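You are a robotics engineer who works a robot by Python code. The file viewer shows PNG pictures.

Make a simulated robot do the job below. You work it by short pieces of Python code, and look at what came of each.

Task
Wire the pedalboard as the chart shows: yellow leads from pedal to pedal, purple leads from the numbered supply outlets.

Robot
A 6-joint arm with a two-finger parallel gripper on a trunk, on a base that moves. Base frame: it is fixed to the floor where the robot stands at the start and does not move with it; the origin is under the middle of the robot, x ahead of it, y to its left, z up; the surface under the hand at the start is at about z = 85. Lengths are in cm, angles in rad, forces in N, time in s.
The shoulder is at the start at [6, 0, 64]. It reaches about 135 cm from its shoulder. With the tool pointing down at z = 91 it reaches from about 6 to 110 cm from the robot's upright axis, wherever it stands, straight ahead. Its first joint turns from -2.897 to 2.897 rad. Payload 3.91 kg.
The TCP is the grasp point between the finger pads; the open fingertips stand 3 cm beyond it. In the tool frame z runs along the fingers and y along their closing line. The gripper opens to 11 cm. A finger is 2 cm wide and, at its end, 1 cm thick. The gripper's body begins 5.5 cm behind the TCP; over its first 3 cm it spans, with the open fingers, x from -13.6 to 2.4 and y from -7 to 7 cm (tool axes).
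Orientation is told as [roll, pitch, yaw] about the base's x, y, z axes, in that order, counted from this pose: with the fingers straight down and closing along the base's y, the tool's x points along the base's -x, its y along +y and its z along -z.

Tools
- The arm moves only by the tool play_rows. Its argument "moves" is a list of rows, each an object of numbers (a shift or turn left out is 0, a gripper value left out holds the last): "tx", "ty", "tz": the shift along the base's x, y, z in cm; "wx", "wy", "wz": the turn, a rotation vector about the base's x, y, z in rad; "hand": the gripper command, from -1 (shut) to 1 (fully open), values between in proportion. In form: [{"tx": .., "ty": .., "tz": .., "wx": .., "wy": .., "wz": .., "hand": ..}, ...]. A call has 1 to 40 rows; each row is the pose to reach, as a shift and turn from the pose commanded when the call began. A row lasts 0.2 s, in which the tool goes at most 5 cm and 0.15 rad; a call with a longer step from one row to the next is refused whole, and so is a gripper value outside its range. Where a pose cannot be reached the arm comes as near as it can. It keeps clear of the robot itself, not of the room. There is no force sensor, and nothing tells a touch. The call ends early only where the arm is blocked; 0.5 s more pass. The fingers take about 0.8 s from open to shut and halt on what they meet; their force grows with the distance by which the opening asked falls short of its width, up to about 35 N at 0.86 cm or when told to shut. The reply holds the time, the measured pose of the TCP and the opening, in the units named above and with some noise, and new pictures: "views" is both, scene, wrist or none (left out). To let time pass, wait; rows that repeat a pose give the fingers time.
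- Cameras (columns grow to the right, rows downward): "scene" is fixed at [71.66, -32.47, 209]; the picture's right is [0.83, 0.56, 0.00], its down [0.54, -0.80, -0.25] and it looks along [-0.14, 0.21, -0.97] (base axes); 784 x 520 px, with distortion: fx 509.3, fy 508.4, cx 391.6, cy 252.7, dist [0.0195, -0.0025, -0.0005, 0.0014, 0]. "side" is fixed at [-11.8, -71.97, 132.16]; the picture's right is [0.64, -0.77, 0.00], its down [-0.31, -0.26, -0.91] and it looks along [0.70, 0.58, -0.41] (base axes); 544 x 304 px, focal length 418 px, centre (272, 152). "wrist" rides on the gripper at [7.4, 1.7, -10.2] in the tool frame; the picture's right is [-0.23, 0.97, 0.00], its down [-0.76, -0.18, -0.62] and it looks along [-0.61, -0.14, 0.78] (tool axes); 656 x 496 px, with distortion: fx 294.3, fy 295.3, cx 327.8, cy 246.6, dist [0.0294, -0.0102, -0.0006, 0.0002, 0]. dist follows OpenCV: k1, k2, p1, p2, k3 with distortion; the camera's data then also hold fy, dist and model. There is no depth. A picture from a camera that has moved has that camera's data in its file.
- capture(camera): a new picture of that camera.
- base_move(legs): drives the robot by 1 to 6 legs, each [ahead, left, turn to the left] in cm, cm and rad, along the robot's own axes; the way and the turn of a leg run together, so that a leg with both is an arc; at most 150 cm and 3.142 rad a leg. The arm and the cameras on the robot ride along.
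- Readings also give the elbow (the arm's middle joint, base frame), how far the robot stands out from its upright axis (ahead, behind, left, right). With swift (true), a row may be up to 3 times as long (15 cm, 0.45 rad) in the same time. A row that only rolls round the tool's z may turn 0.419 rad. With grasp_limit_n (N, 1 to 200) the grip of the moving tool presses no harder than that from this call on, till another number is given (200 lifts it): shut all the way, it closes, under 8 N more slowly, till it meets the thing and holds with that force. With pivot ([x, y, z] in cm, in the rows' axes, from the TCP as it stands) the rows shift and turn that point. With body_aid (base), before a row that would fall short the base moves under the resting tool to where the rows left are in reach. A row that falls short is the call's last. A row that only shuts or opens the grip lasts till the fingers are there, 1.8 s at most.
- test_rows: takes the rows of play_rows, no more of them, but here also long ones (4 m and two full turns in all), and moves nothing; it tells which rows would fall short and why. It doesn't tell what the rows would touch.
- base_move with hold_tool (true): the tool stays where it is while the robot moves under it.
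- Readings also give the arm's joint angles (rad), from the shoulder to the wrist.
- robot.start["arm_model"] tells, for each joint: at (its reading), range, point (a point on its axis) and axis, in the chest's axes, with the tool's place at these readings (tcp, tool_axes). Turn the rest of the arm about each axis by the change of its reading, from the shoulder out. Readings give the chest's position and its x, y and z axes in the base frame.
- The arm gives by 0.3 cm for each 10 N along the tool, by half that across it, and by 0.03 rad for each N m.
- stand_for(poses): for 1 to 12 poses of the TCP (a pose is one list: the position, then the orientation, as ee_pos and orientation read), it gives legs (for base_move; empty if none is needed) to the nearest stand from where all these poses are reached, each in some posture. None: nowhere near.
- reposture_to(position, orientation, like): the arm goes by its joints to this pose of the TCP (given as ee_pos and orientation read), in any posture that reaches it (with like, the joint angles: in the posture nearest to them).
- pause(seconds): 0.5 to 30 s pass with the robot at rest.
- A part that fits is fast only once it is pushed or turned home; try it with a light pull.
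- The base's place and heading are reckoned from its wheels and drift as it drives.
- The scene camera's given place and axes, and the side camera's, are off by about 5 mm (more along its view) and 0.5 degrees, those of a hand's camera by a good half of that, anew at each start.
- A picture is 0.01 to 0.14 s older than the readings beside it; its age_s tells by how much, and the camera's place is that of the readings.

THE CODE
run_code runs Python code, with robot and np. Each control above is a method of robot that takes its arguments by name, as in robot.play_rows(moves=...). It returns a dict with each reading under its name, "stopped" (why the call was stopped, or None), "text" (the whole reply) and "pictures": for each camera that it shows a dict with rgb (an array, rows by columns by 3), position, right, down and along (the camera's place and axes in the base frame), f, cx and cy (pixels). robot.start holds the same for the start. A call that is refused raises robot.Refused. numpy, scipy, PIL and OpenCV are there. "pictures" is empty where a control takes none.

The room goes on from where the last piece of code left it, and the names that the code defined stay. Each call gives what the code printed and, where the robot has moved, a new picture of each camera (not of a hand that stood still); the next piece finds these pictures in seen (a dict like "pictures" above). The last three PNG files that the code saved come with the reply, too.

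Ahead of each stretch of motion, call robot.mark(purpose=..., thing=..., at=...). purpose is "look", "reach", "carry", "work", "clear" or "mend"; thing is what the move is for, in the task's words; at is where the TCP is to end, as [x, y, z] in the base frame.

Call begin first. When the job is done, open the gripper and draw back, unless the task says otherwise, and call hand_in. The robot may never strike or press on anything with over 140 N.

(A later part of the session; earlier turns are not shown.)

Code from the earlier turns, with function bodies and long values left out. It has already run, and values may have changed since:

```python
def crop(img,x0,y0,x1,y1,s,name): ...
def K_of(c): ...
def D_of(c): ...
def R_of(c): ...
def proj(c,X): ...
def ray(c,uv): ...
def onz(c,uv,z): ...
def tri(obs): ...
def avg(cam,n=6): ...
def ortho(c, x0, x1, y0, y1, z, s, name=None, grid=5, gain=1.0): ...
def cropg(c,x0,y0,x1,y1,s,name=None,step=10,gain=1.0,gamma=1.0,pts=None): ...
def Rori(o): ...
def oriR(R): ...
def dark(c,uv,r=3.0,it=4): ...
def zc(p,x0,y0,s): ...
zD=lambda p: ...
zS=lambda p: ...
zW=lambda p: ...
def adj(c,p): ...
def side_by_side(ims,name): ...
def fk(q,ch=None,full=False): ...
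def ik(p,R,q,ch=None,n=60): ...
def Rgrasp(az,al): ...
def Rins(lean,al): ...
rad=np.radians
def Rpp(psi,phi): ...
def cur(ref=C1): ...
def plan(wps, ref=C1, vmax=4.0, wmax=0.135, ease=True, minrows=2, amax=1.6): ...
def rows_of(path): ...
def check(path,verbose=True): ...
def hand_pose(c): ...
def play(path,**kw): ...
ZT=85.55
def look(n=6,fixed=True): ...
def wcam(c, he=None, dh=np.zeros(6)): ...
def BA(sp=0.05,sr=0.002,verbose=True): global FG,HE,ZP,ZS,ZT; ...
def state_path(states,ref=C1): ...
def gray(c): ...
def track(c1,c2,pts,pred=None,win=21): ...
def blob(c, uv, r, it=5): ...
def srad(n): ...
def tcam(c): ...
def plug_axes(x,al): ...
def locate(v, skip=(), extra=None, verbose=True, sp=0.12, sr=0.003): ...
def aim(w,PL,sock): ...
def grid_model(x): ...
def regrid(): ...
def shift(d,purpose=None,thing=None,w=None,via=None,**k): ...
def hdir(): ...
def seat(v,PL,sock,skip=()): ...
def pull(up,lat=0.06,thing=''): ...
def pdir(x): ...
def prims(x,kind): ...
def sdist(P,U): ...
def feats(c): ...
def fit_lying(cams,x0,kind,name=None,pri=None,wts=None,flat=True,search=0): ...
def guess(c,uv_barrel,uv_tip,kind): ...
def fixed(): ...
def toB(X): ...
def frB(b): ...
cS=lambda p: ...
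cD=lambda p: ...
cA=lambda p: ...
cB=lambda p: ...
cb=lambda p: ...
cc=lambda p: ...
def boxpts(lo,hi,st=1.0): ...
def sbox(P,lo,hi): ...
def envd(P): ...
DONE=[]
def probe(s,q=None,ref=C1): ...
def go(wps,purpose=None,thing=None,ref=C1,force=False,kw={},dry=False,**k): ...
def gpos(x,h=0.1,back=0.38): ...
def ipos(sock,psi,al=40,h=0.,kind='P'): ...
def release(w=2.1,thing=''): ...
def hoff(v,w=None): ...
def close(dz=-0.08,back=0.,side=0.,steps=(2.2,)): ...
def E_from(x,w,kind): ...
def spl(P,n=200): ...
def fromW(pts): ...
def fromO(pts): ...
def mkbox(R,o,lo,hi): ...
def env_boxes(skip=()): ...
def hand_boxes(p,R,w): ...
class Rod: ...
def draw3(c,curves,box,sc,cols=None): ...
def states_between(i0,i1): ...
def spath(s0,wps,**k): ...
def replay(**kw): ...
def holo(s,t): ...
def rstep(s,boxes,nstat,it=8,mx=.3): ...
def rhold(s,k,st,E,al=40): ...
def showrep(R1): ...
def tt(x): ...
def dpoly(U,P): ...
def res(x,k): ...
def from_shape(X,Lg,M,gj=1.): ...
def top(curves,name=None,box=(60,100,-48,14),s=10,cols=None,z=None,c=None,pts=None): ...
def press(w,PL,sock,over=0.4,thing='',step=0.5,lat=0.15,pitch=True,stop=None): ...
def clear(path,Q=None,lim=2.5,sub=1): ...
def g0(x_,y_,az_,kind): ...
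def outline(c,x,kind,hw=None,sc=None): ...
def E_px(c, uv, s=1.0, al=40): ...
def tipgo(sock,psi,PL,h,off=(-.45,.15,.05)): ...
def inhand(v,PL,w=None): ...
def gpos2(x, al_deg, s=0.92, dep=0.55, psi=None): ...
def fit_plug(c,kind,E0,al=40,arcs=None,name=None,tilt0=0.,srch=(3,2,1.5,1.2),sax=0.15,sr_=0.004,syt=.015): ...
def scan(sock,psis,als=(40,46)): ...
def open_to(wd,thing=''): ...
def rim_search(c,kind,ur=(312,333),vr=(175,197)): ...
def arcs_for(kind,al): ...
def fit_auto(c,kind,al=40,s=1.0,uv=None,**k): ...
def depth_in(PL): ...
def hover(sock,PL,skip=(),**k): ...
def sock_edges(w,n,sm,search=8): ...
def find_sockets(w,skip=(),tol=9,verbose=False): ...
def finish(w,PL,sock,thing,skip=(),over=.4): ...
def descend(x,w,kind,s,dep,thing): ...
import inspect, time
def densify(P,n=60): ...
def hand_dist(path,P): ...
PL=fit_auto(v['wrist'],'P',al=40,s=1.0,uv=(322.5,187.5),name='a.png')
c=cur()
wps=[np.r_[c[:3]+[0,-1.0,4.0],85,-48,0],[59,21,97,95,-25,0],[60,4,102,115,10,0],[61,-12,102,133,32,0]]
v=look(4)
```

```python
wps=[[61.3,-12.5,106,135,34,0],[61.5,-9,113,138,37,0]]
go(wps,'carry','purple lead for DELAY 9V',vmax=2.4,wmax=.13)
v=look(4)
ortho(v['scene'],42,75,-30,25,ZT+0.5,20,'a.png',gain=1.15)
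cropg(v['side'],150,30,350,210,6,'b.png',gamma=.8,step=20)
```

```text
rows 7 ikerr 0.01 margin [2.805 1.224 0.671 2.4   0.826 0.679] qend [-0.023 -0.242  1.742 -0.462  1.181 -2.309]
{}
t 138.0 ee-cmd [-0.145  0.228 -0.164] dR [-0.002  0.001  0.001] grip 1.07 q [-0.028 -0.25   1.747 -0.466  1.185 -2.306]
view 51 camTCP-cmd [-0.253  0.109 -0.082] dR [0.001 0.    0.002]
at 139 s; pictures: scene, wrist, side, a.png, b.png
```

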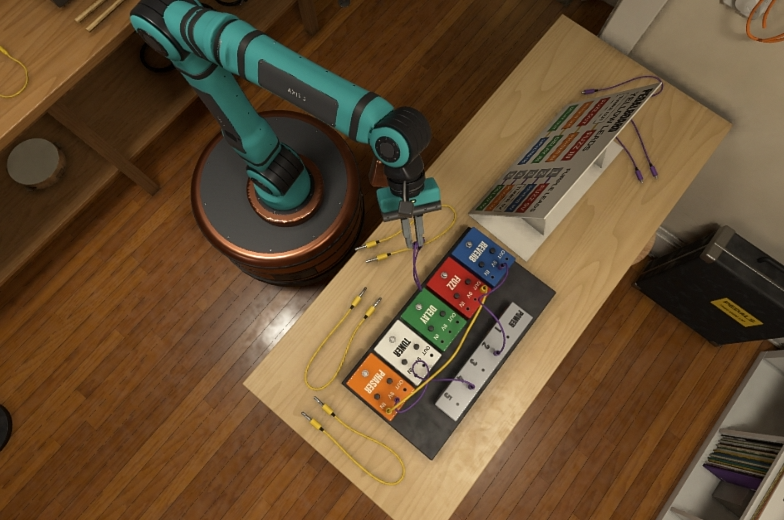

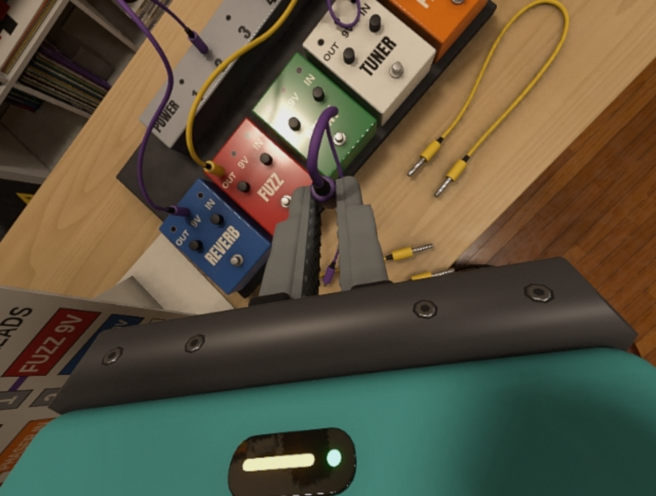

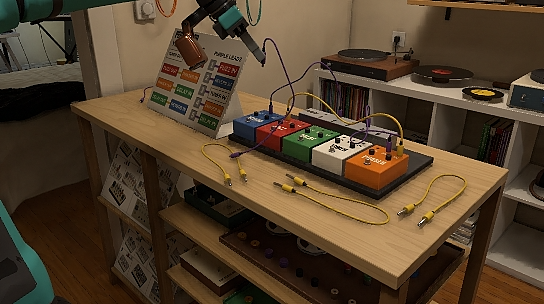

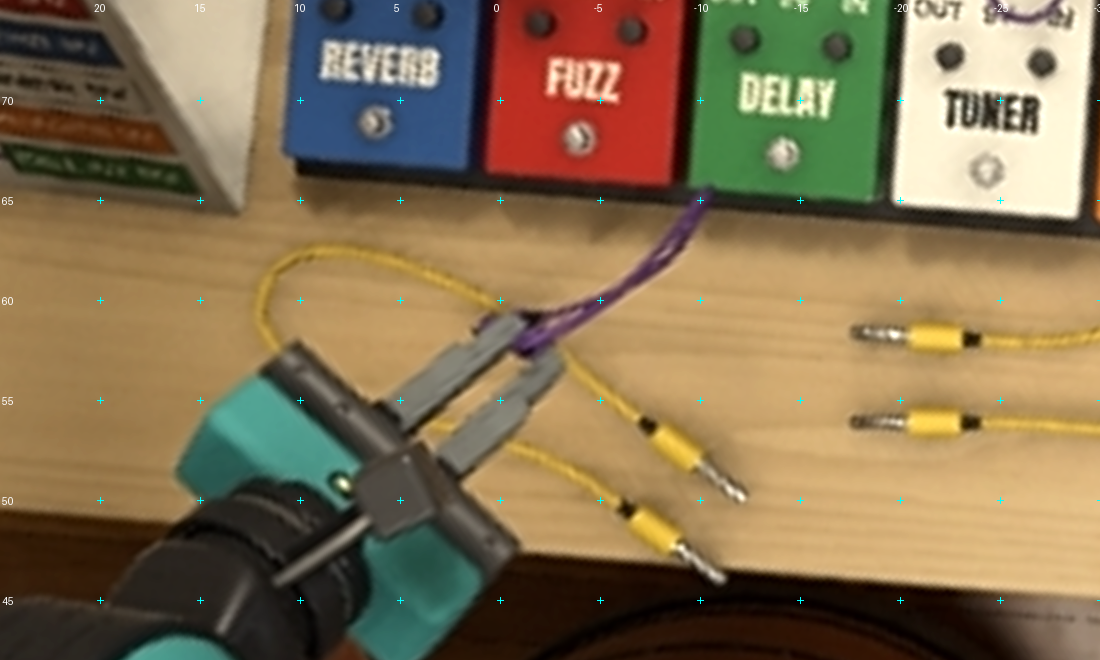

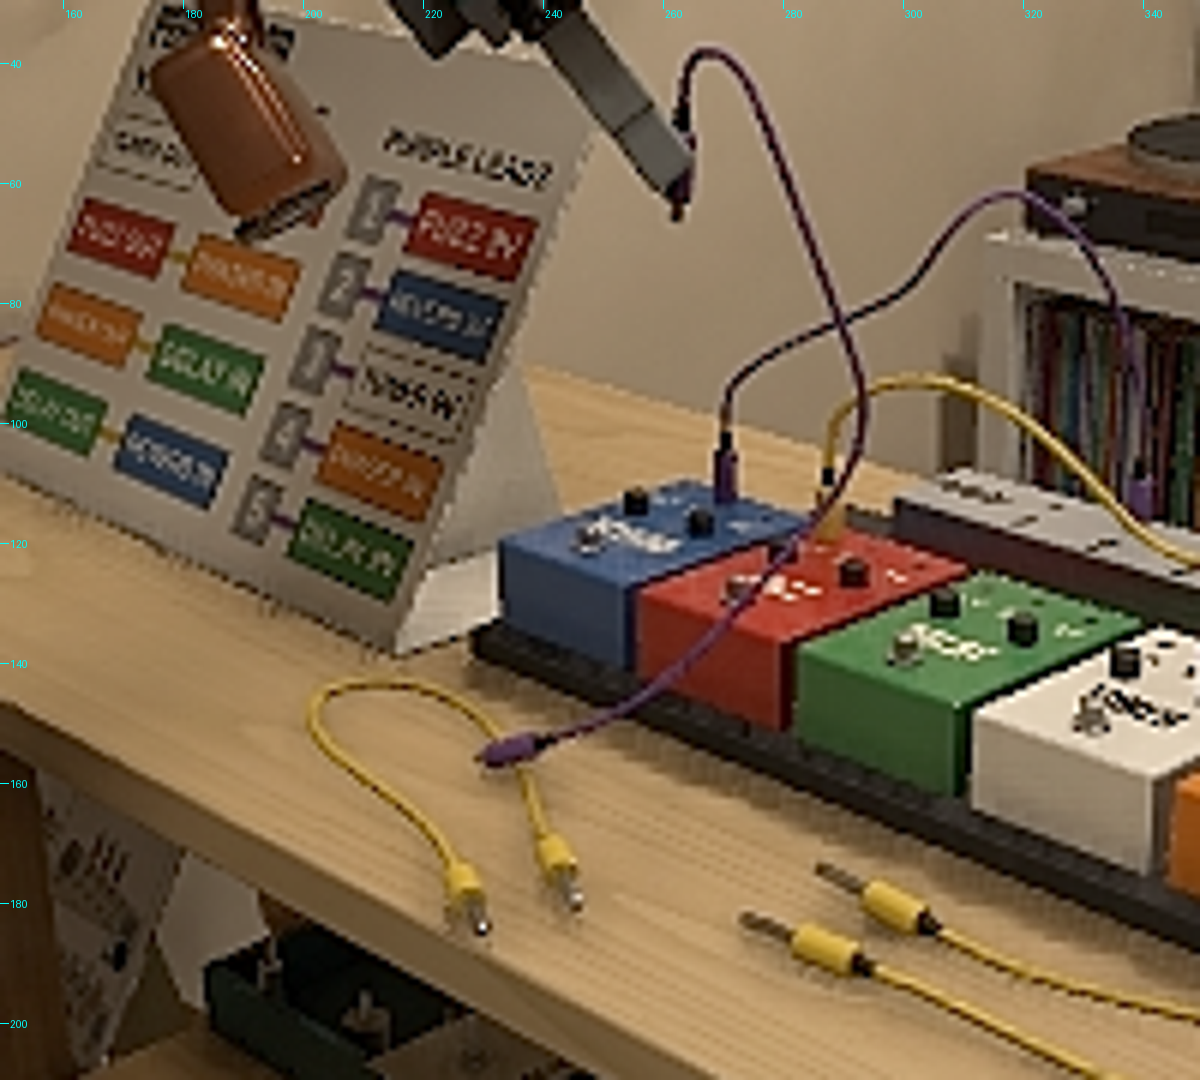

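```python
e=tipgo('DEL_9V',157,PL,1.3,off=(-.3,.12,.05)); print(e)
wps=[[62.3,-14.5,112.8,139,38,0],[66,-17,106.5,144,39,0],[74,-16.5,99.5,154,39.4,0],e]
go(wps,'carry','purple lead to DELAY 9V',vmax=3.0,wmax=.13)
v,w,PL=hover('DEL_9V',PL)
ortho(v['scene'],42,95,-45,25,ZT+0.5,14,'c.png',gain=1.15)
```

```text
[ 77.388 -16.099  95.444 157.     39.393   0.   ]
rows 12 ikerr 0.01 margin [2.686 1.223 0.71  2.409 0.84  0.236] qend [ 0.173 -0.011  1.855 -0.244  0.637 -2.766]
{'finger-knobs': (2.3, 11)}
t 141.7 ee-cmd [-0.264  0.103 -0.148] dR [0.005 0.001 0.003] grip 1.07 q [ 0.175 -0.023  1.864 -0.237  0.639 -2.772]
view 52 camTCP-cmd [-0.349  0.057 -0.085] dR [0.005 0.004 0.005]
E [1.183 0.022 2.05 ] axial 0.09 tilt 0.5 ytilt -0.1 tip [-1.09   0.012  4.711] {'front': (21, 0.1), 'rear': (50, 0.41), 'base': (29, 0.17)}
start [322.235 187.981] corner ahead of rear face 0.85, axis above corner 0.48
Traceback (most recent call last):
  File "code95", line 4, in <module>
    v,w,PL=hover('DEL_9V',PL)
           ~~~~~^^^^^^^^^^^^^
  File "code72", line 6, in hover
    P2=fit_auto(v['wrist'],PL['kind'],al=PL['al'],s=s0,uv=uv,tilt0=PL['tilt'],**{'sax':.1,**k}); w,f=locate(v,skip=DONE+[sock]+list(skip),sp=.15); tip,a=aim(w,P2,sock)
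                                                                                                     ~~~~~~^^^^^^^^^^^^^^^^^^^^^^^^^^^^^^^^^^^^^^
  File "code19", line 35, in locate
    c=v['wrist']; w=wcam(c); f=find_sockets(w,skip)
                               ~~~~~~~~~~~~^^^^^^^^
  File "code73", line 23, in find_sockets
    if n in skip or (PT[n]-w['position'])@w['along']<3: continue
                     ~~^^^
KeyError: 'cur'
at 142 s; pictures: scene, wrist, side
```

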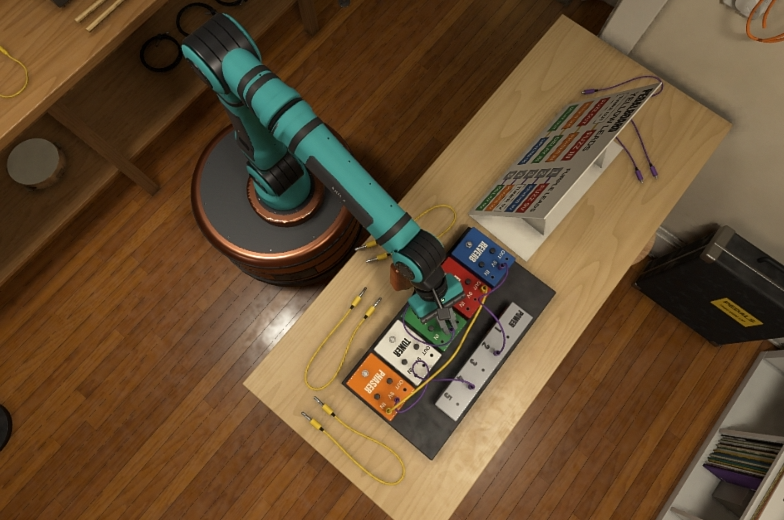

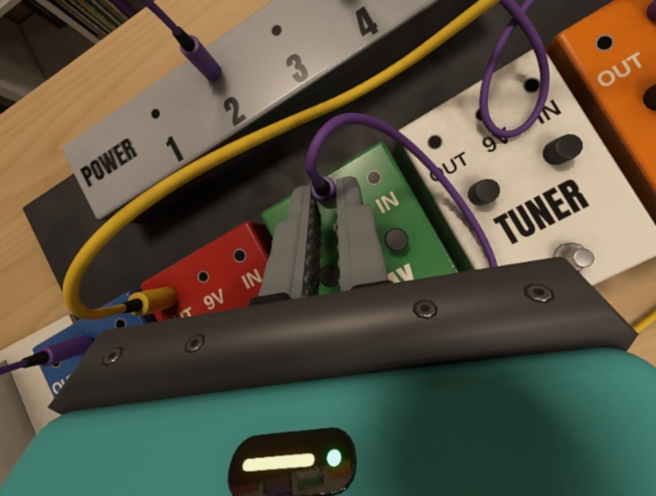

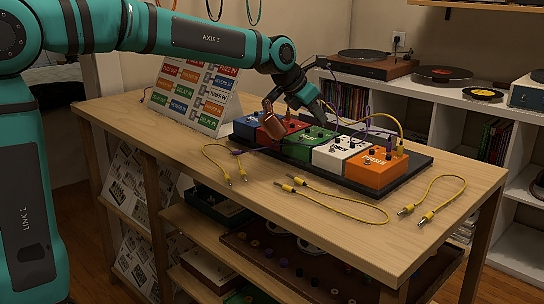

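```python
names=[p_+s_ for p_ in('REV','FUZ','DEL','TUN','PHA') for s_ in('_OUT','_9V','_IN')]+['S1','S2','S3','S4','S5']
v,w,PL=hover('DEL_9V',PL,skip=['TUN_9V'])
cropg(v['side'],170,90,400,200,7,'b.png',gamma=.8,step=20)
```

```text
view 53 camTCP-cmd [-0.349  0.057 -0.085] dR [0.005 0.004 0.005]
E [1.185 0.029 2.017] axial 0.07 tilt 0.1 ytilt -0.2 tip [-1.071  0.017  4.693] {'front': (21, 0.09), 'rear': (47, 0.5), 'base': (29, 0.15)}
start [322.235 187.981] corner ahead of rear face 0.87, axis above corner 0.49
dh [-0.151 -0.067  0.12   0.001 -0.001 -0.004] {'FUZ_IN': [0.1, -0.1], 'DEL_IN': [-0.0, -0.0], 'TUN_OUT': [-0.0, 0.0], 'TUN_IN': [0.2, 0.1], 'PHA_OUT': [-0.0, -0.0], 'S1': [-0.1, -0.0], 'S3': [-0.0, 0.1]}
tip-socket [-0.22  -0.08   1.207] axis [-0.013  0.015 -1.   ] hand-cmd at tip [-0.51   0.02   0.024]
at 142 s; pictures: a.png, b.png
```

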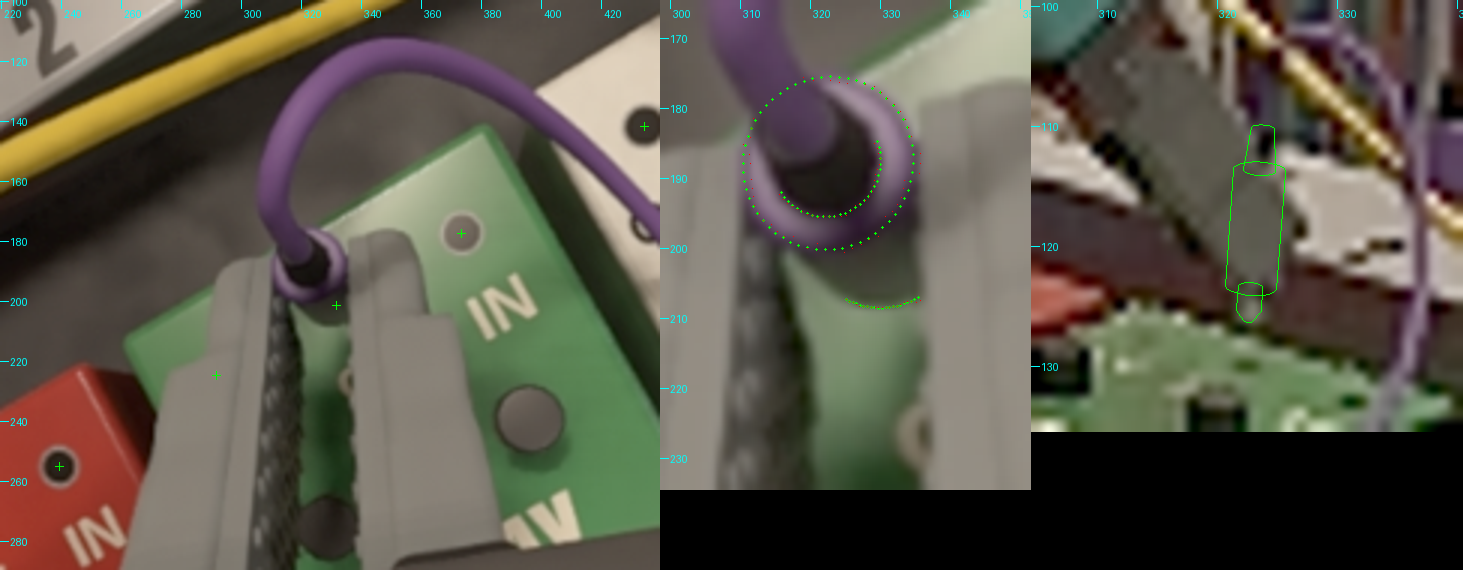

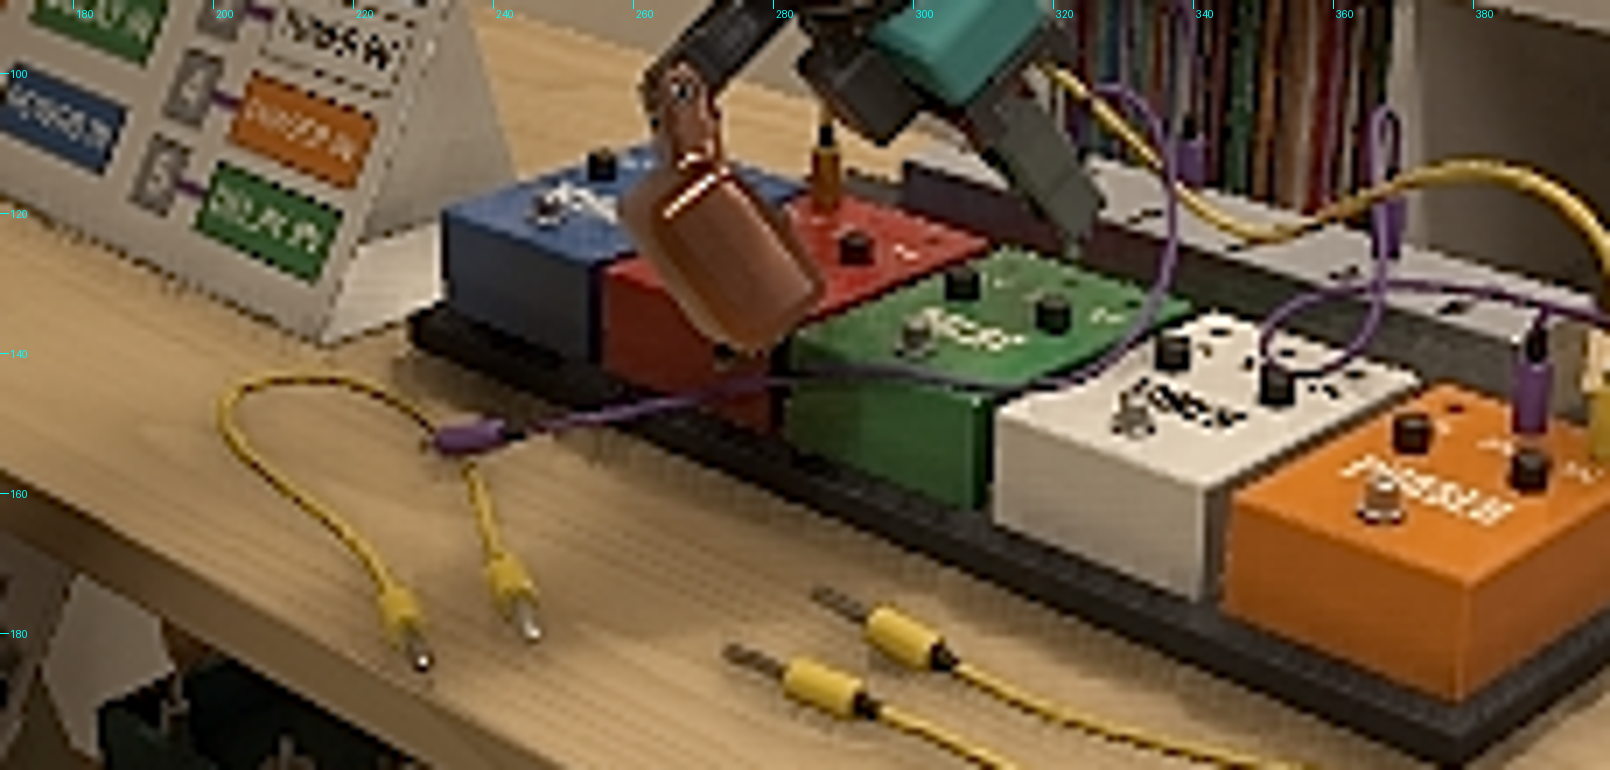

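```python
v=finish(w,PL,'DEL_9V','purple lead into DELAY 9V',skip=['TUN_9V'])
```

```text
dphi 1.0 {'copper-pedals': (0.5, 1), 'finger-pedals': (0.1, 1), 'finger-knobs': (0.9, 1)}
t 143.2 ee-cmd [-0.23   0.117  0.388] dR [-0.004 -0.    -0.002] grip 1.07 q [ 0.168 -0.016  1.902 -0.283  0.578 -2.724]
view 54 camTCP-cmd [-0.402  0.109  0.302] dR [-0.002 -0.001  0.002]
n 8 front face - socket [ 0.006 -0.005 -0.   ] axis [ 0.006  0.001 -1.   ] hand-cmd [-0.554  0.039  0.424]
give 0.40
E [1.132 0.006 2.184] axial 0.16 tilt 2.3 ytilt 0.1 tip [-1.222  0.013  4.773] {'front': (20, 0.01), 'rear': (52, 0.18), 'base': (29, 0.21)}
start [322.359 187.683] corner ahead of rear face 0.71, axis above corner 0.45
t 143.7 ee-cmd [-0.136  0.08  -0.162] dR [ 0.     0.009 -0.001] grip 1.07 q [ 0.168 -0.016  1.899 -0.276  0.586 -2.731]
view 55 camTCP-cmd [-0.184  0.106 -0.134] dR [ 0.003  0.007 -0.   ]
n 7 front face - socket [ 0.009 -0.008 -0.026] axis [-0.     0.004 -1.   ] hand-cmd [-0.487  0.009 -0.151]
pull 0.18, rise -0.03
at 144 s; pictures: scene, wrist, side, b.png
```

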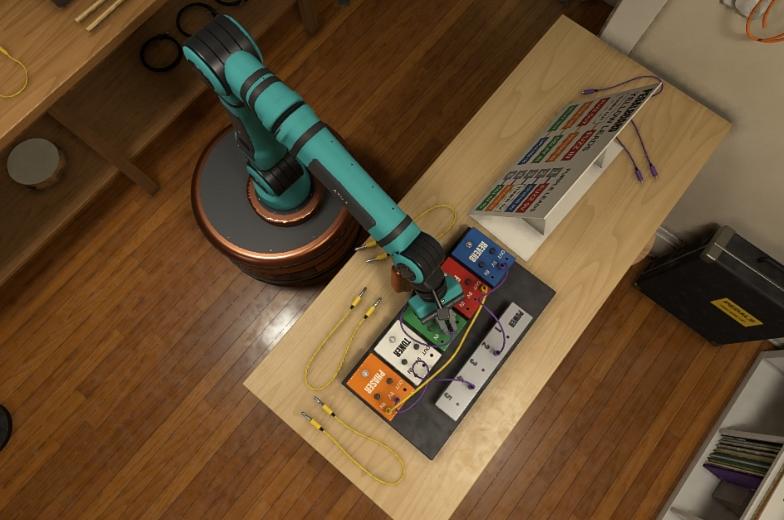

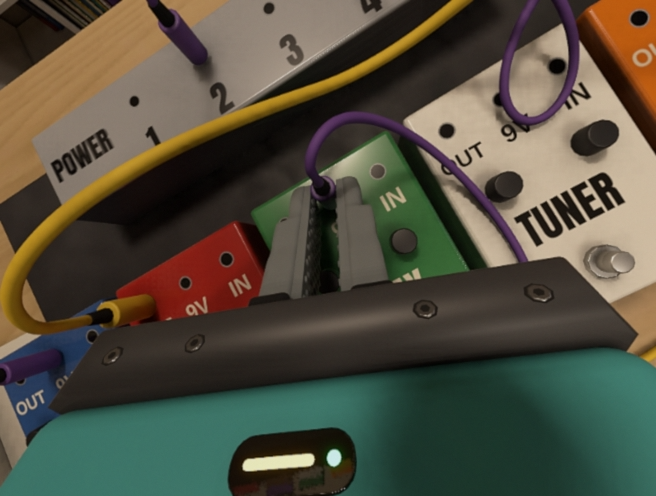

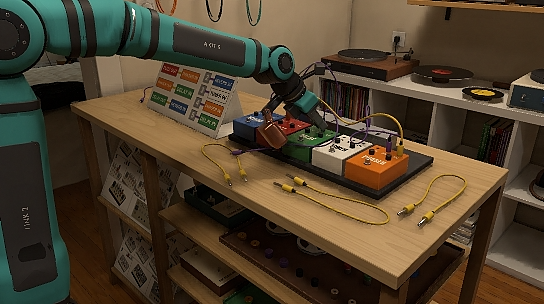

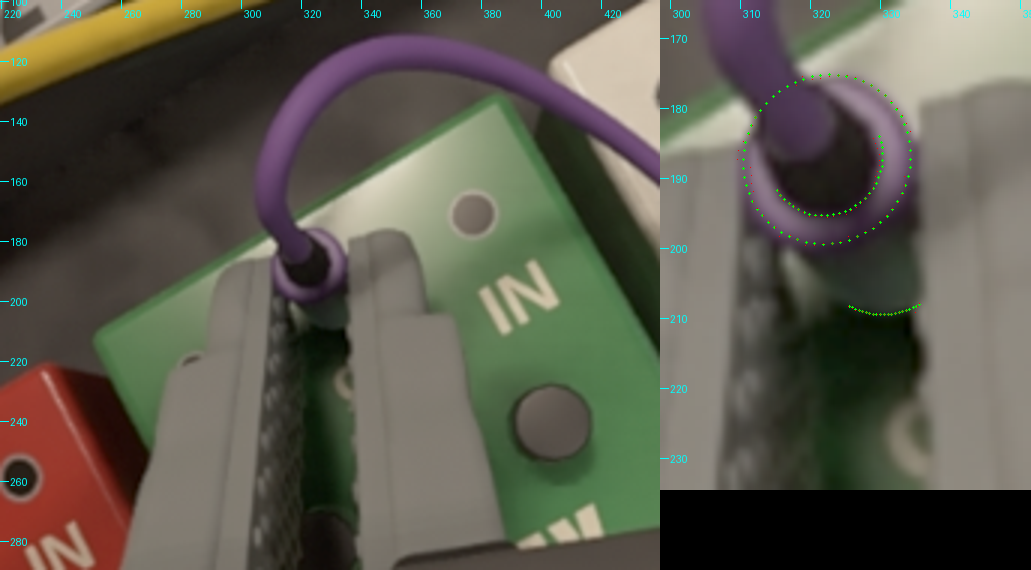

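```python
DONE.append('DEL_9V')
v=look(4)
cs_=v['side']
cropg(cs_,195,125,335,195,12,'b.png',gamma=.8,step=10)
for z_ in(85.8,86.2,86.6):
    print(z_,onz(cs_,(236.5,152),z_),onz(cs_,(232,152.6),z_),onz(cs_,(241,151.5),z_))
ortho(v['scene'],42,82,-30,20,ZT+0.5,20,'a.png',gain=1.15)
```

```text
view 56 camTCP-cmd [-0.184  0.106 -0.134] dR [ 0.003  0.007 -0.   ]
85.8 [60.87   1.041 85.8  ] [59.81   1.689 85.8  ] [61.89   0.343 85.8  ]
86.2 [60.239  0.407 86.2  ] [59.188  1.049 86.2  ] [61.25  -0.285 86.2  ]
86.6 [59.608 -0.227 86.6  ] [58.566  0.409 86.6  ] [60.61  -0.913 86.6  ]
at 144 s; pictures: b.png, a.png
```

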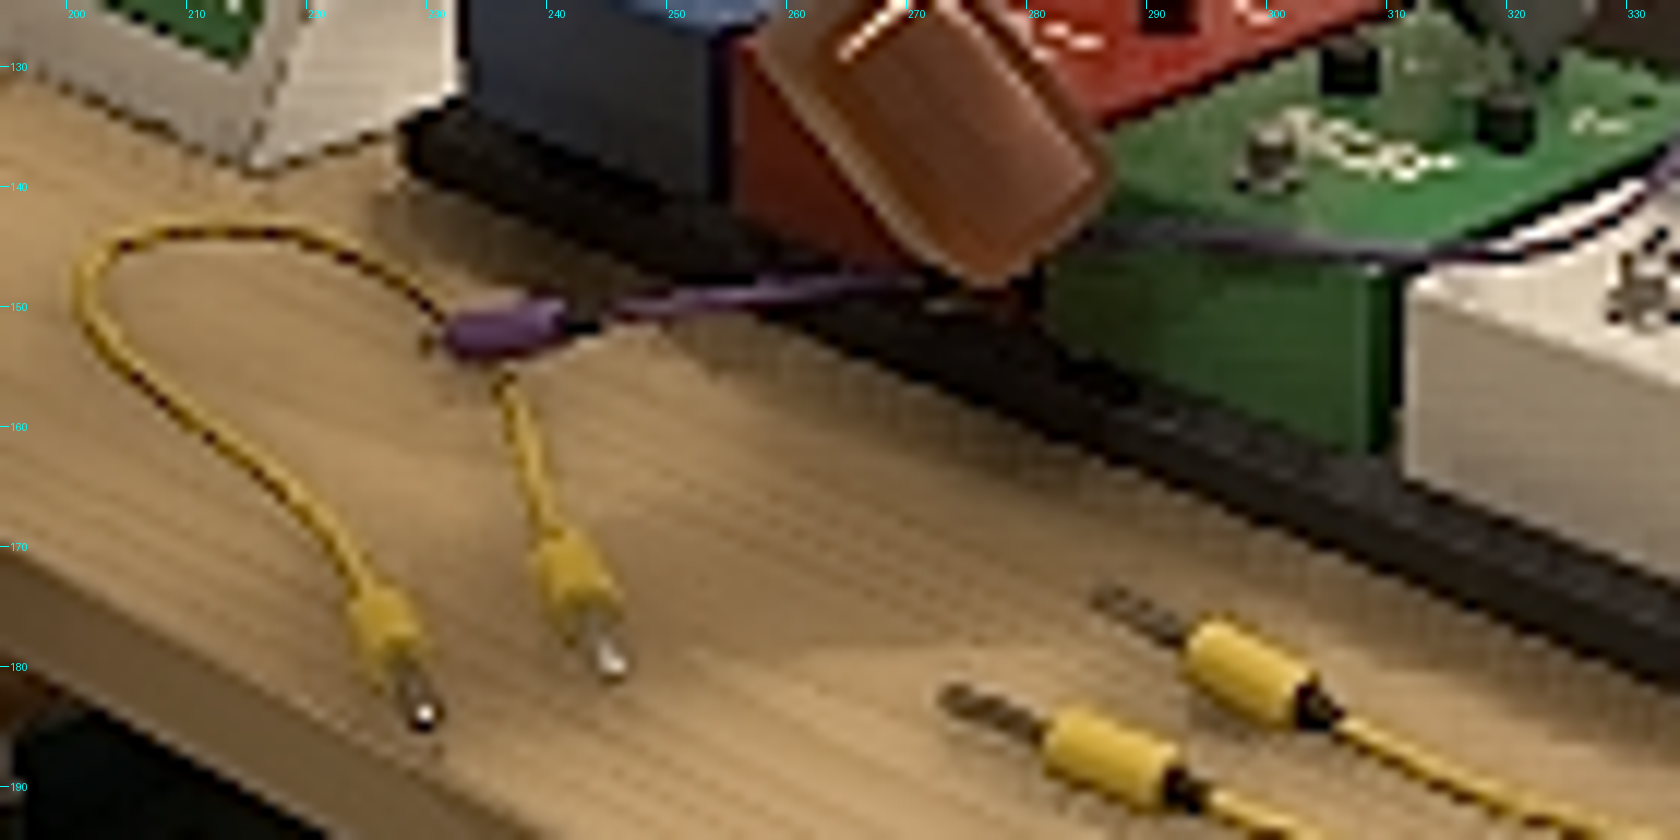

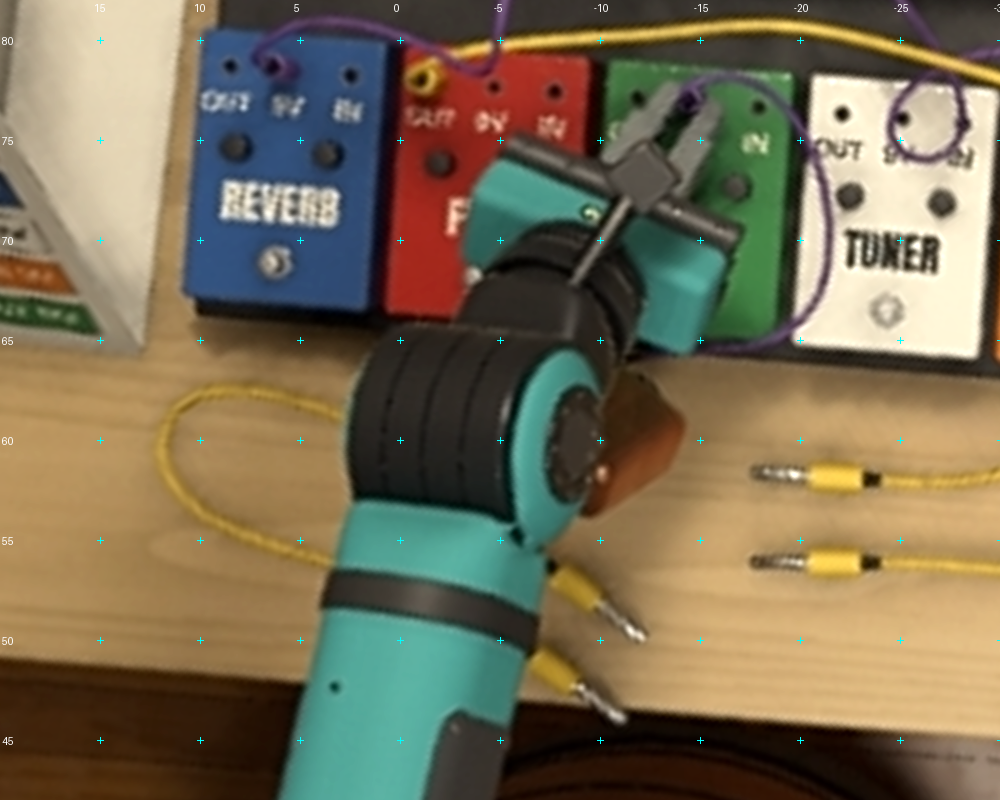

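```python
for ps_ in(100,110,120):
    for ph_ in(-32,-38): probe([59.7,-.2,85.9,ps_,ph_,2.6])
c=cur(); h=hdir()
wps=[np.r_[c[:3]+h*1.6+[0,0,2.6],157,38,2.0],[70,-10.5,101,146,18,2.4],[62,-3.5,97,122,-22,2.6],[60.2,-1.2,90.6,112,-36,2.6]]
path=go(wps,dry=True,vmax=3.6,wmax=.14)
cabD=densify([[76.6,-15.8,95.3],[77.3,-16.5,98.5],[78,-19,99],[75,-21.5,95],[70,-22.3,92.3],[65.5,-19.5,92],[63.5,-12,90],[61.5,-4,87.5],[60.3,-1.2,86.8]])
print(hand_dist(path,cabD).round(1).T)
print(hand_dist(state_path([[59.7,-.2,85.9,112,-36,2.6]]),cabD))
```

```text
[ 59.7  -0.2  85.9 100.  -32.    2.6] q [ 0.21  0.    1.97  0.52  1.42 -2.09] marg 0.58 err 0.0 {'body-pedals': (1.6, 0), 'body-knobs': (0.1, 0), 'finger-table': (0.7, 0)}
[ 59.7  -0.2  85.9 100.  -38.    2.6] q [ 0.24  0.02  1.97  0.6   1.47 -2.14] marg 0.53 err 0.0 {'body-pedals': (0.9, 0), 'body-knobs': (-0.4, 0), 'finger-table': (0.7, 0)}
[ 59.7  -0.2  85.9 110.  -32.    2.6] q [ 0.19  0.03  1.93  0.47  1.5  -2.22] marg 0.51 err 0.0 {'body-pedals': (1.6, 0), 'body-knobs': (0.8, 0), 'cam-pedals': (2.2, 0), 'finger-table': (0.7, 0)}
[ 59.7  -0.2  85.9 110.  -38.    2.6] q [ 0.22  0.06  1.93  0.55  1.56 -2.26] marg 0.45 err 0.0 {'body-pedals': (0.9, 0), 'body-knobs': (0.1, 0), 'cam-pedals': (1.2, 0), 'cam-knobs': (2.5, 0), 'finger-table': (0.7, 0), 'finger-pedals': (2.1, 0)}
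[ 59.7  -0.2  85.9 120.  -32.    2.6] q [ 0.17  0.06  1.9   0.42  1.56 -2.35] marg 0.45 err 0.0 {'body-pedals': (1.6, 0), 'body-knobs': (1.6, 0), 'cam-pedals': (0.8, 0), 'cam-knobs': (0.7, 0), 'finger-table': (0.7, 0), 'finger-pedals': (2.2, 0)}
[ 59.7  -0.2  85.9 120.  -38.    2.6] q [ 0.2   0.09  1.89  0.48  1.63 -2.38] marg 0.38 err 0.0 {'body-pedals': (0.9, 0), 'body-knobs': (0.4, 0), 'cam-pedals': (-0.4, 0), 'cam-knobs': (0.1, 0), 'finger-table': (0.7, 0), 'finger-pedals': (1.7, 0)}
rows 14 ikerr 0.00 margin [2.642 1.419 0.691 2.356 0.333 0.222] qend [ 0.22   0.044  1.846  0.506  1.634 -2.242]
{'copper-pedals': (2.4, 0), 'finger-pedals': (1.9, 0), 'finger-knobs': (1.8, 0), 'finger-plugs': (-0.2, 0)}
[[ 5.7  8.6 11.8 14.1 15.5 16.2 16.6 16.7 16.5 15.9 14.6 12.1  9.3  7.9]
 [ 3.1  6.6 11.3 15.3 17.7 18.7 19.3 19.5 19.4 18.9 18.1 16.  13.5 12.2]
 [10.  12.6 15.5 17.3 17.7 17.  15.9 14.6 13.1 11.8 10.9  9.4  5.9  4.1]
 [ 0.1  1.6  4.6  7.4  9.8 10.7 10.7 10.4 10.1  9.6  9.1  7.2  4.9  3.7]]
[[3.732 7.997 0.068 0.403]]
at 144 s; pictures: none, as the robot has not moved
```

```python
release(2.0,thing='purple lead in DELAY 9V')
wps=[np.r_[c[:3]+h*1.6+[0,0,2.6],156.5,38,2.0],[70,-10.5,100.5,146,18,2.4],[62,-3.5,96.5,123,-18,2.6],[60.0,-1.0,90.4,113,-31,2.6]]
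go(wps,'reach','other plug of the DELAY 9V lead',vmax=3.6,wmax=.14)
v=look(8); w=wcam(v['wrist']); print(hoff(v,w))
x=fit_lying([w,v['side']],np.r_[59.7,-.1,86.45,118,-12],'P','a.png',flat=False)
```

```text
t 144.6 ee-cmd [-0.016  0.08  -0.132] dR [-0.002  0.002 -0.003] grip 1.95 q [ 0.168 -0.016  1.899 -0.279  0.581 -2.726]
rows 13 ikerr 0.00 margin [2.671 1.421 0.69  2.421 0.383 0.245] qend [ 0.192  0.024  1.853  0.441  1.587 -2.229]
{'copper-pedals': (2.4, 0), 'finger-pedals': (1.9, 0), 'finger-knobs': (1.5, 0), 'finger-plugs': (0.3, 0)}
t 147.8 ee-cmd [-0.089  0.213  0.073] dR [-0.001  0.     0.001] grip 2.58 q [ 0.188  0.012  1.861  0.442  1.588 -2.227]
view 57 camTCP-cmd [-0.202  0.149  0.23 ] dR [ 0.001 -0.001 -0.001]
[-0.2    0.152  0.231]
plug [ 59.972   0.19   86.298 116.726 -15.742]
at 148 s; pictures: scene, wrist, side, a.png
```

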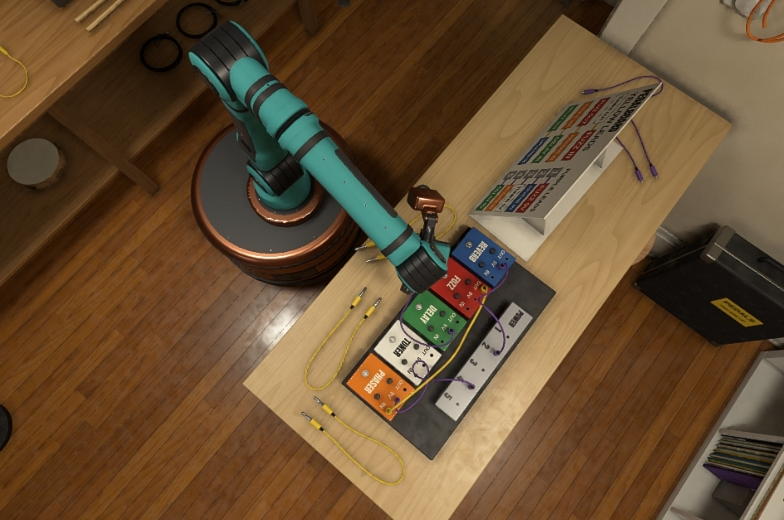

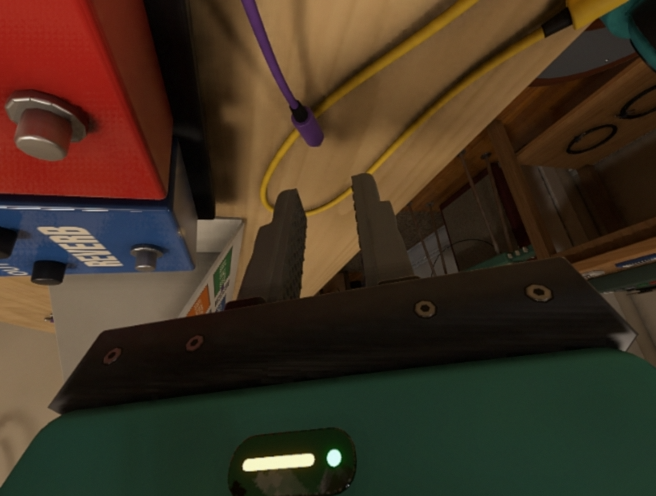

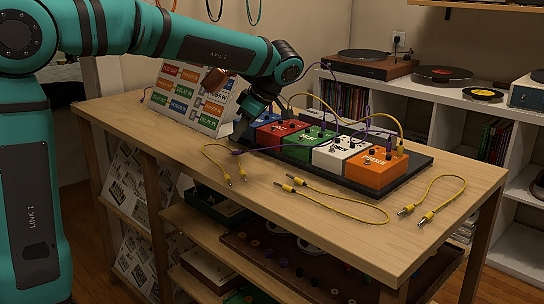

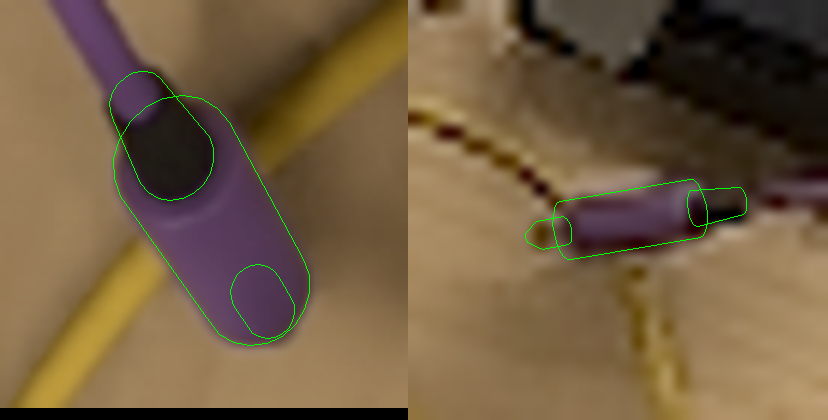

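```python
probe(np.r_[gpos2(x,43,1.0,.45),113,-31,2.6])
v2,im=descend(x,w,'P',1.0,.45,'other plug of the DELAY 9V lead')
side_by_side([im,cropg(v2['wrist'],240,120,420,260,4,gamma=.7,step=20)],'a.png')
```

```text
[ 60.2  -0.2  86.  113.  -31.    2.6] q [ 0.18  0.04  1.91  0.45  1.51 -2.25] marg 0.50 err 0.0 {'body-pedals': (1.7, 0), 'body-knobs': (1.1, 0), 'cam-pedals': (1.5, 0), 'cam-knobs': (1.7, 0), 'finger-table': (0.7, 0), 'finger-board': (2.3, 0), 'finger-pedals': (2.0, 0)}
d [ 0.378  0.628 -4.671]
rows 4 ikerr 0.01 margin [2.673 1.494 0.653 2.416 0.434 0.746] qend [ 0.18   0.049  1.913  0.446  1.506 -2.256]
{'body-knobs': (0.8, 3), 'body-pedals': (1.5, 3), 'cam-pedals': (1.2, 3), 'cam-knobs': (1.5, 3), 'finger-table': (0.5, 3), 'finger-board': (2.0, 3), 'finger-pedals': (1.8, 3)}
t 149.1 ee-cmd [-0.147  0.145 -0.076] dR [-0.001  0.    -0.001] grip 2.58 q [ 0.178  0.037  1.923  0.447  1.504 -2.253]
view 58 camTCP-cmd [-0.109  0.14   0.038] dR [ 0.002 -0.001 -0.003]
at 149 s; pictures: scene, wrist, side, a.png
```

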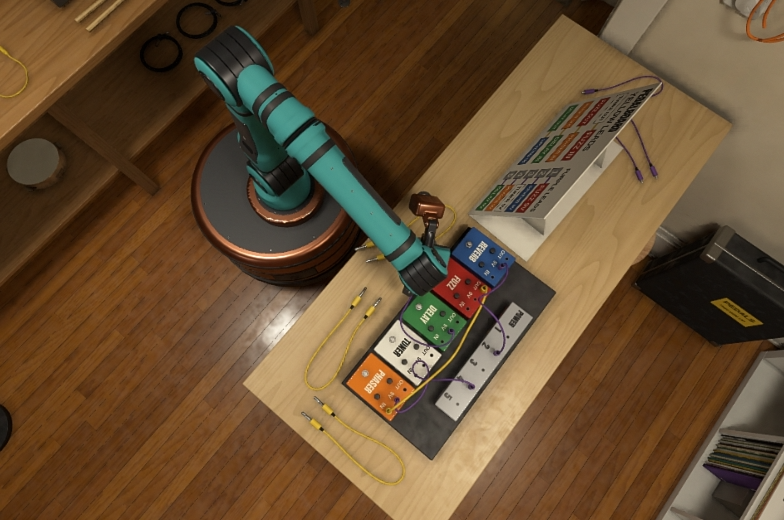

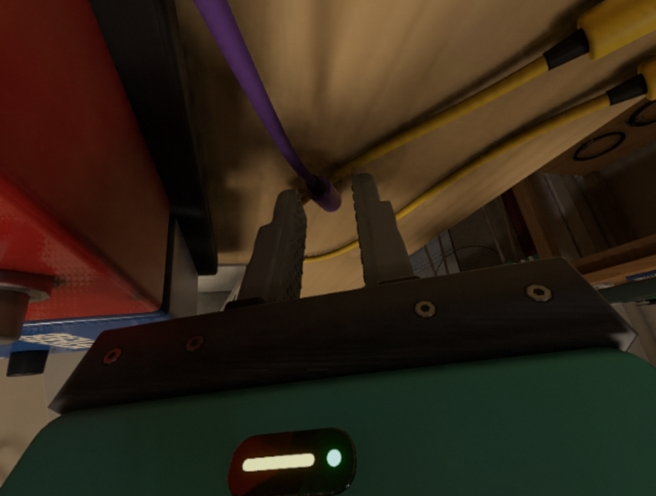

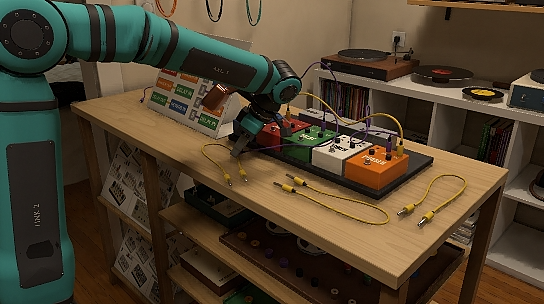

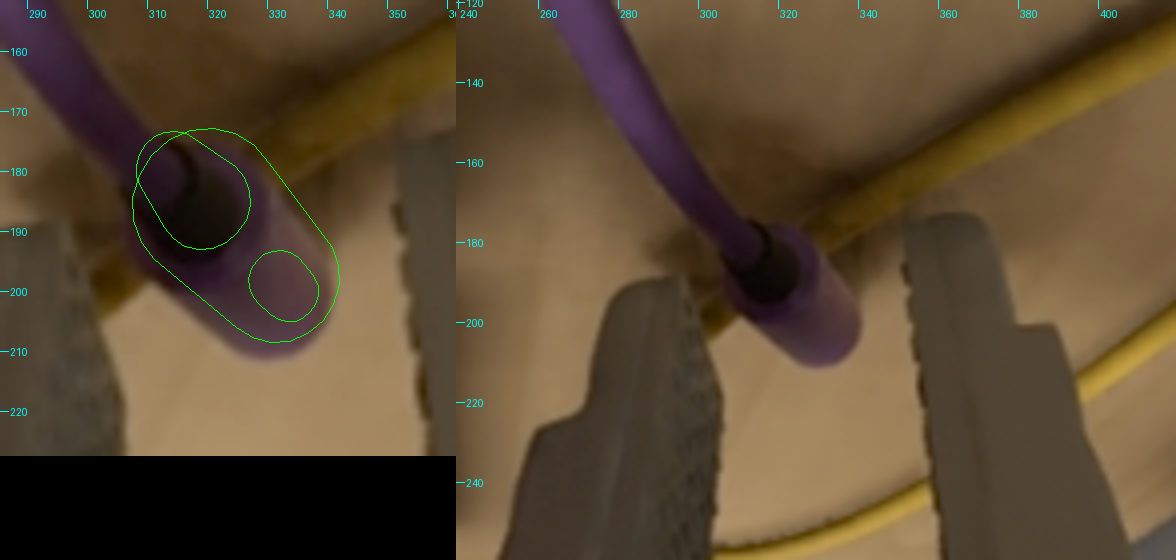

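```python
close(dz=0.04,side=-0.06,steps=(1.9,1.5))
v=look(8); PL=fit_auto(v['wrist'],'P',al=43,s=1.0,uv=(322,187),name='a.png'); print({k:PL[k] for k in ('tilt','tip','a')})
cropg(v['wrist'],240,120,420,260,5,'b.png',gamma=.6,step=20)
```

```text
t 150.3 ee-cmd [-0.152  0.152 -0.076] dR [ 0.     0.004 -0.002] grip 1.05 q [ 0.178  0.038  1.922  0.447  1.506 -2.251]
view 59 camTCP-cmd [-0.229  0.184  0.158] dR [ 0.002  0.002 -0.002]
E [1.398 0.091 1.8  ] axial -0.15 tilt 2.0 ytilt -2.1 tip [-1.075 -0.039  4.273] {'front': (21, 0.01), 'rear': (30, 0.39), 'base': (9, 0.4)}
start (322, 187) corner ahead of rear face 1.15, axis above corner 0.57
{'tilt': np.float64(1.996392628164755), 'tip': array([-1.075, -0.039,  4.273]), 'a': array([-0.707, -0.037,  0.707])}
at 150 s; pictures: scene, wrist, side, a.png, b.png
```

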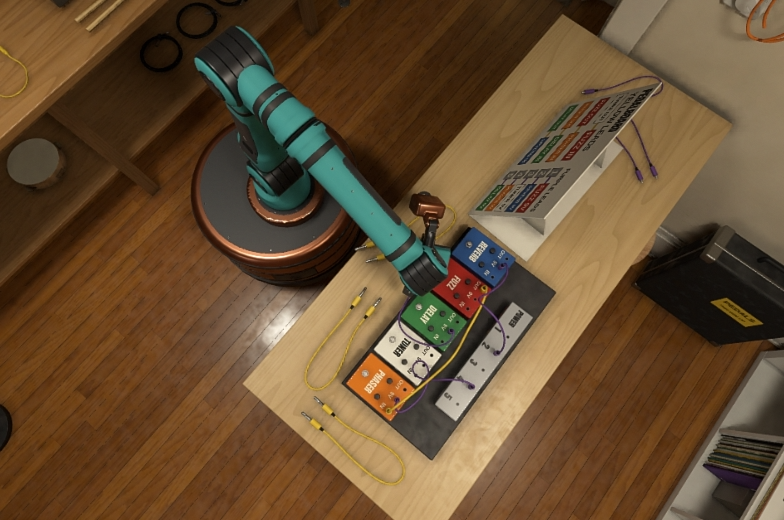

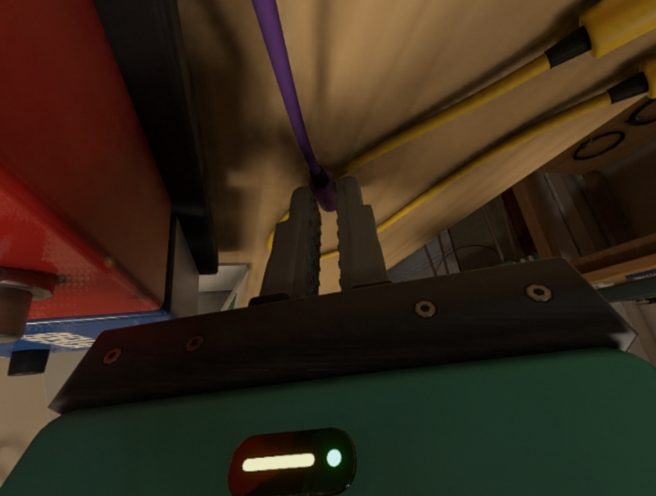

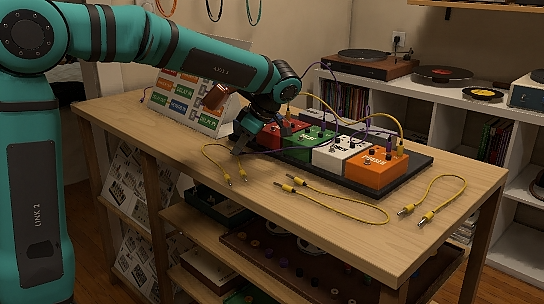

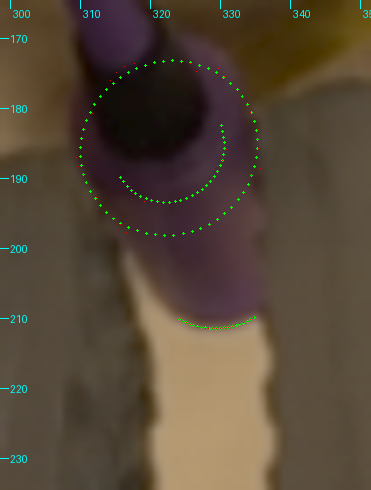

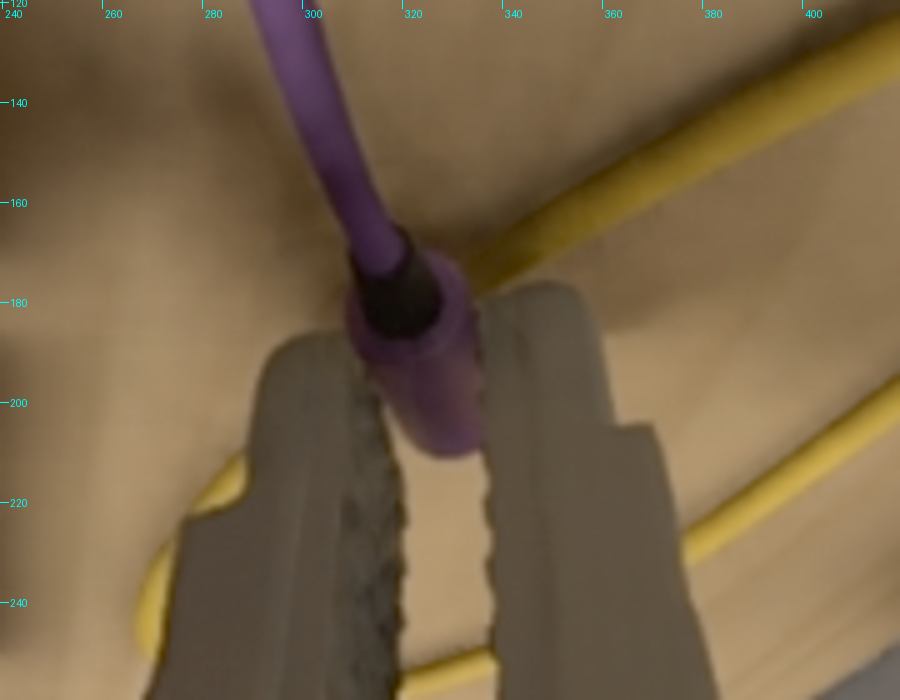

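```python
PL=fit_auto(v['wrist'],'P',al=52,s=1.0,uv=(321.5,181.5),name='a.png'); print({k:PL[k] for k in ('tilt','tip','a')})
al_=PL['al']+PL['tilt']
for ps_ in(40,45,50,-85,-75,-95): 
    s_=tipgo('S5',ps_,PL,-0.8,off=(0,0,0)); s_[5]=1.1; probe(s_,q=[.2,.4,1.2,-.5*np.sign(np.sin(rad(ps_))),1.2,np.clip(-rad(ps_)-.2,-2.9,2.9)])
```

```text
E [1.593 0.042 1.953] axial -0.11 tilt -1.1 ytilt -0.9 tip [-1.123 -0.011  4.159] {'front': (22, 0.03), 'rear': (36, 0.32), 'base': (29, 0.11)}
start (321.5, 181.5) corner ahead of rear face 1.11, axis above corner 0.44
{'tilt': np.float64(-1.0955736273533487), 'tip': array([-1.123, -0.011,  4.159]), 'a': array([-0.776, -0.015,  0.631])}
[ 86.4 -28.5  93.2  40.   50.9   1.1] q [ 0.17  0.69  0.95 -0.73  2.04 -1.03] marg -0.03 err 0.0 {'copper-table': (2.0, 0), 'finger-supply': (0.0, 0), 'finger-plugs': (0.5, 0)}
[ 86.4 -28.6  93.2  45.   50.9   1.1] q [ 0.16  0.66  1.   -0.75  1.97 -1.07] marg 0.03 err 0.0 {'body-plugs': (2.4, 0), 'copper-table': (2.0, 0), 'finger-supply': (0.0, 0), 'finger-plugs': (0.2, 0)}
[ 86.4 -28.6  93.2  50.   50.9   1.1] q [ 0.15  0.63  1.05 -0.78  1.9  -1.12] marg 0.10 err 0.0 {'body-plugs': (2.4, 0), 'copper-table': (2.0, 0), 'copper-board': (1.9, 0), 'copper-supply': (1.8, 0), 'finger-supply': (0.0, 0), 'finger-plugs': (-0.1, 0)}
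[ 86.7 -27.8  93.2 -85.   50.9   1.1] q [0.51 0.66 1.02 0.76 1.95 1.09] marg 0.05 err 0.0 {'copper-table': (2.0, 0), 'copper-board': (1.7, 0), 'finger-supply': (0.0, 0)}
[ 86.6 -27.8  93.2 -75.   50.9   1.1] q [0.49 0.71 0.91 0.71 2.09 0.99] marg -0.08 err 0.0 {'copper-table': (2.0, 0), 'copper-board': (1.7, 0), 'finger-supply': (0.0, 0)}
[ 86.8 -27.8  93.2 -95.   50.9   1.1] q [0.53 0.6  1.12 0.81 1.81 1.17] marg 0.19 err 0.0 {'copper-table': (2.0, 0), 'copper-board': (2.0, 0), 'finger-supply': (0.0, 0)}
at 150 s; pictures: a.png
```

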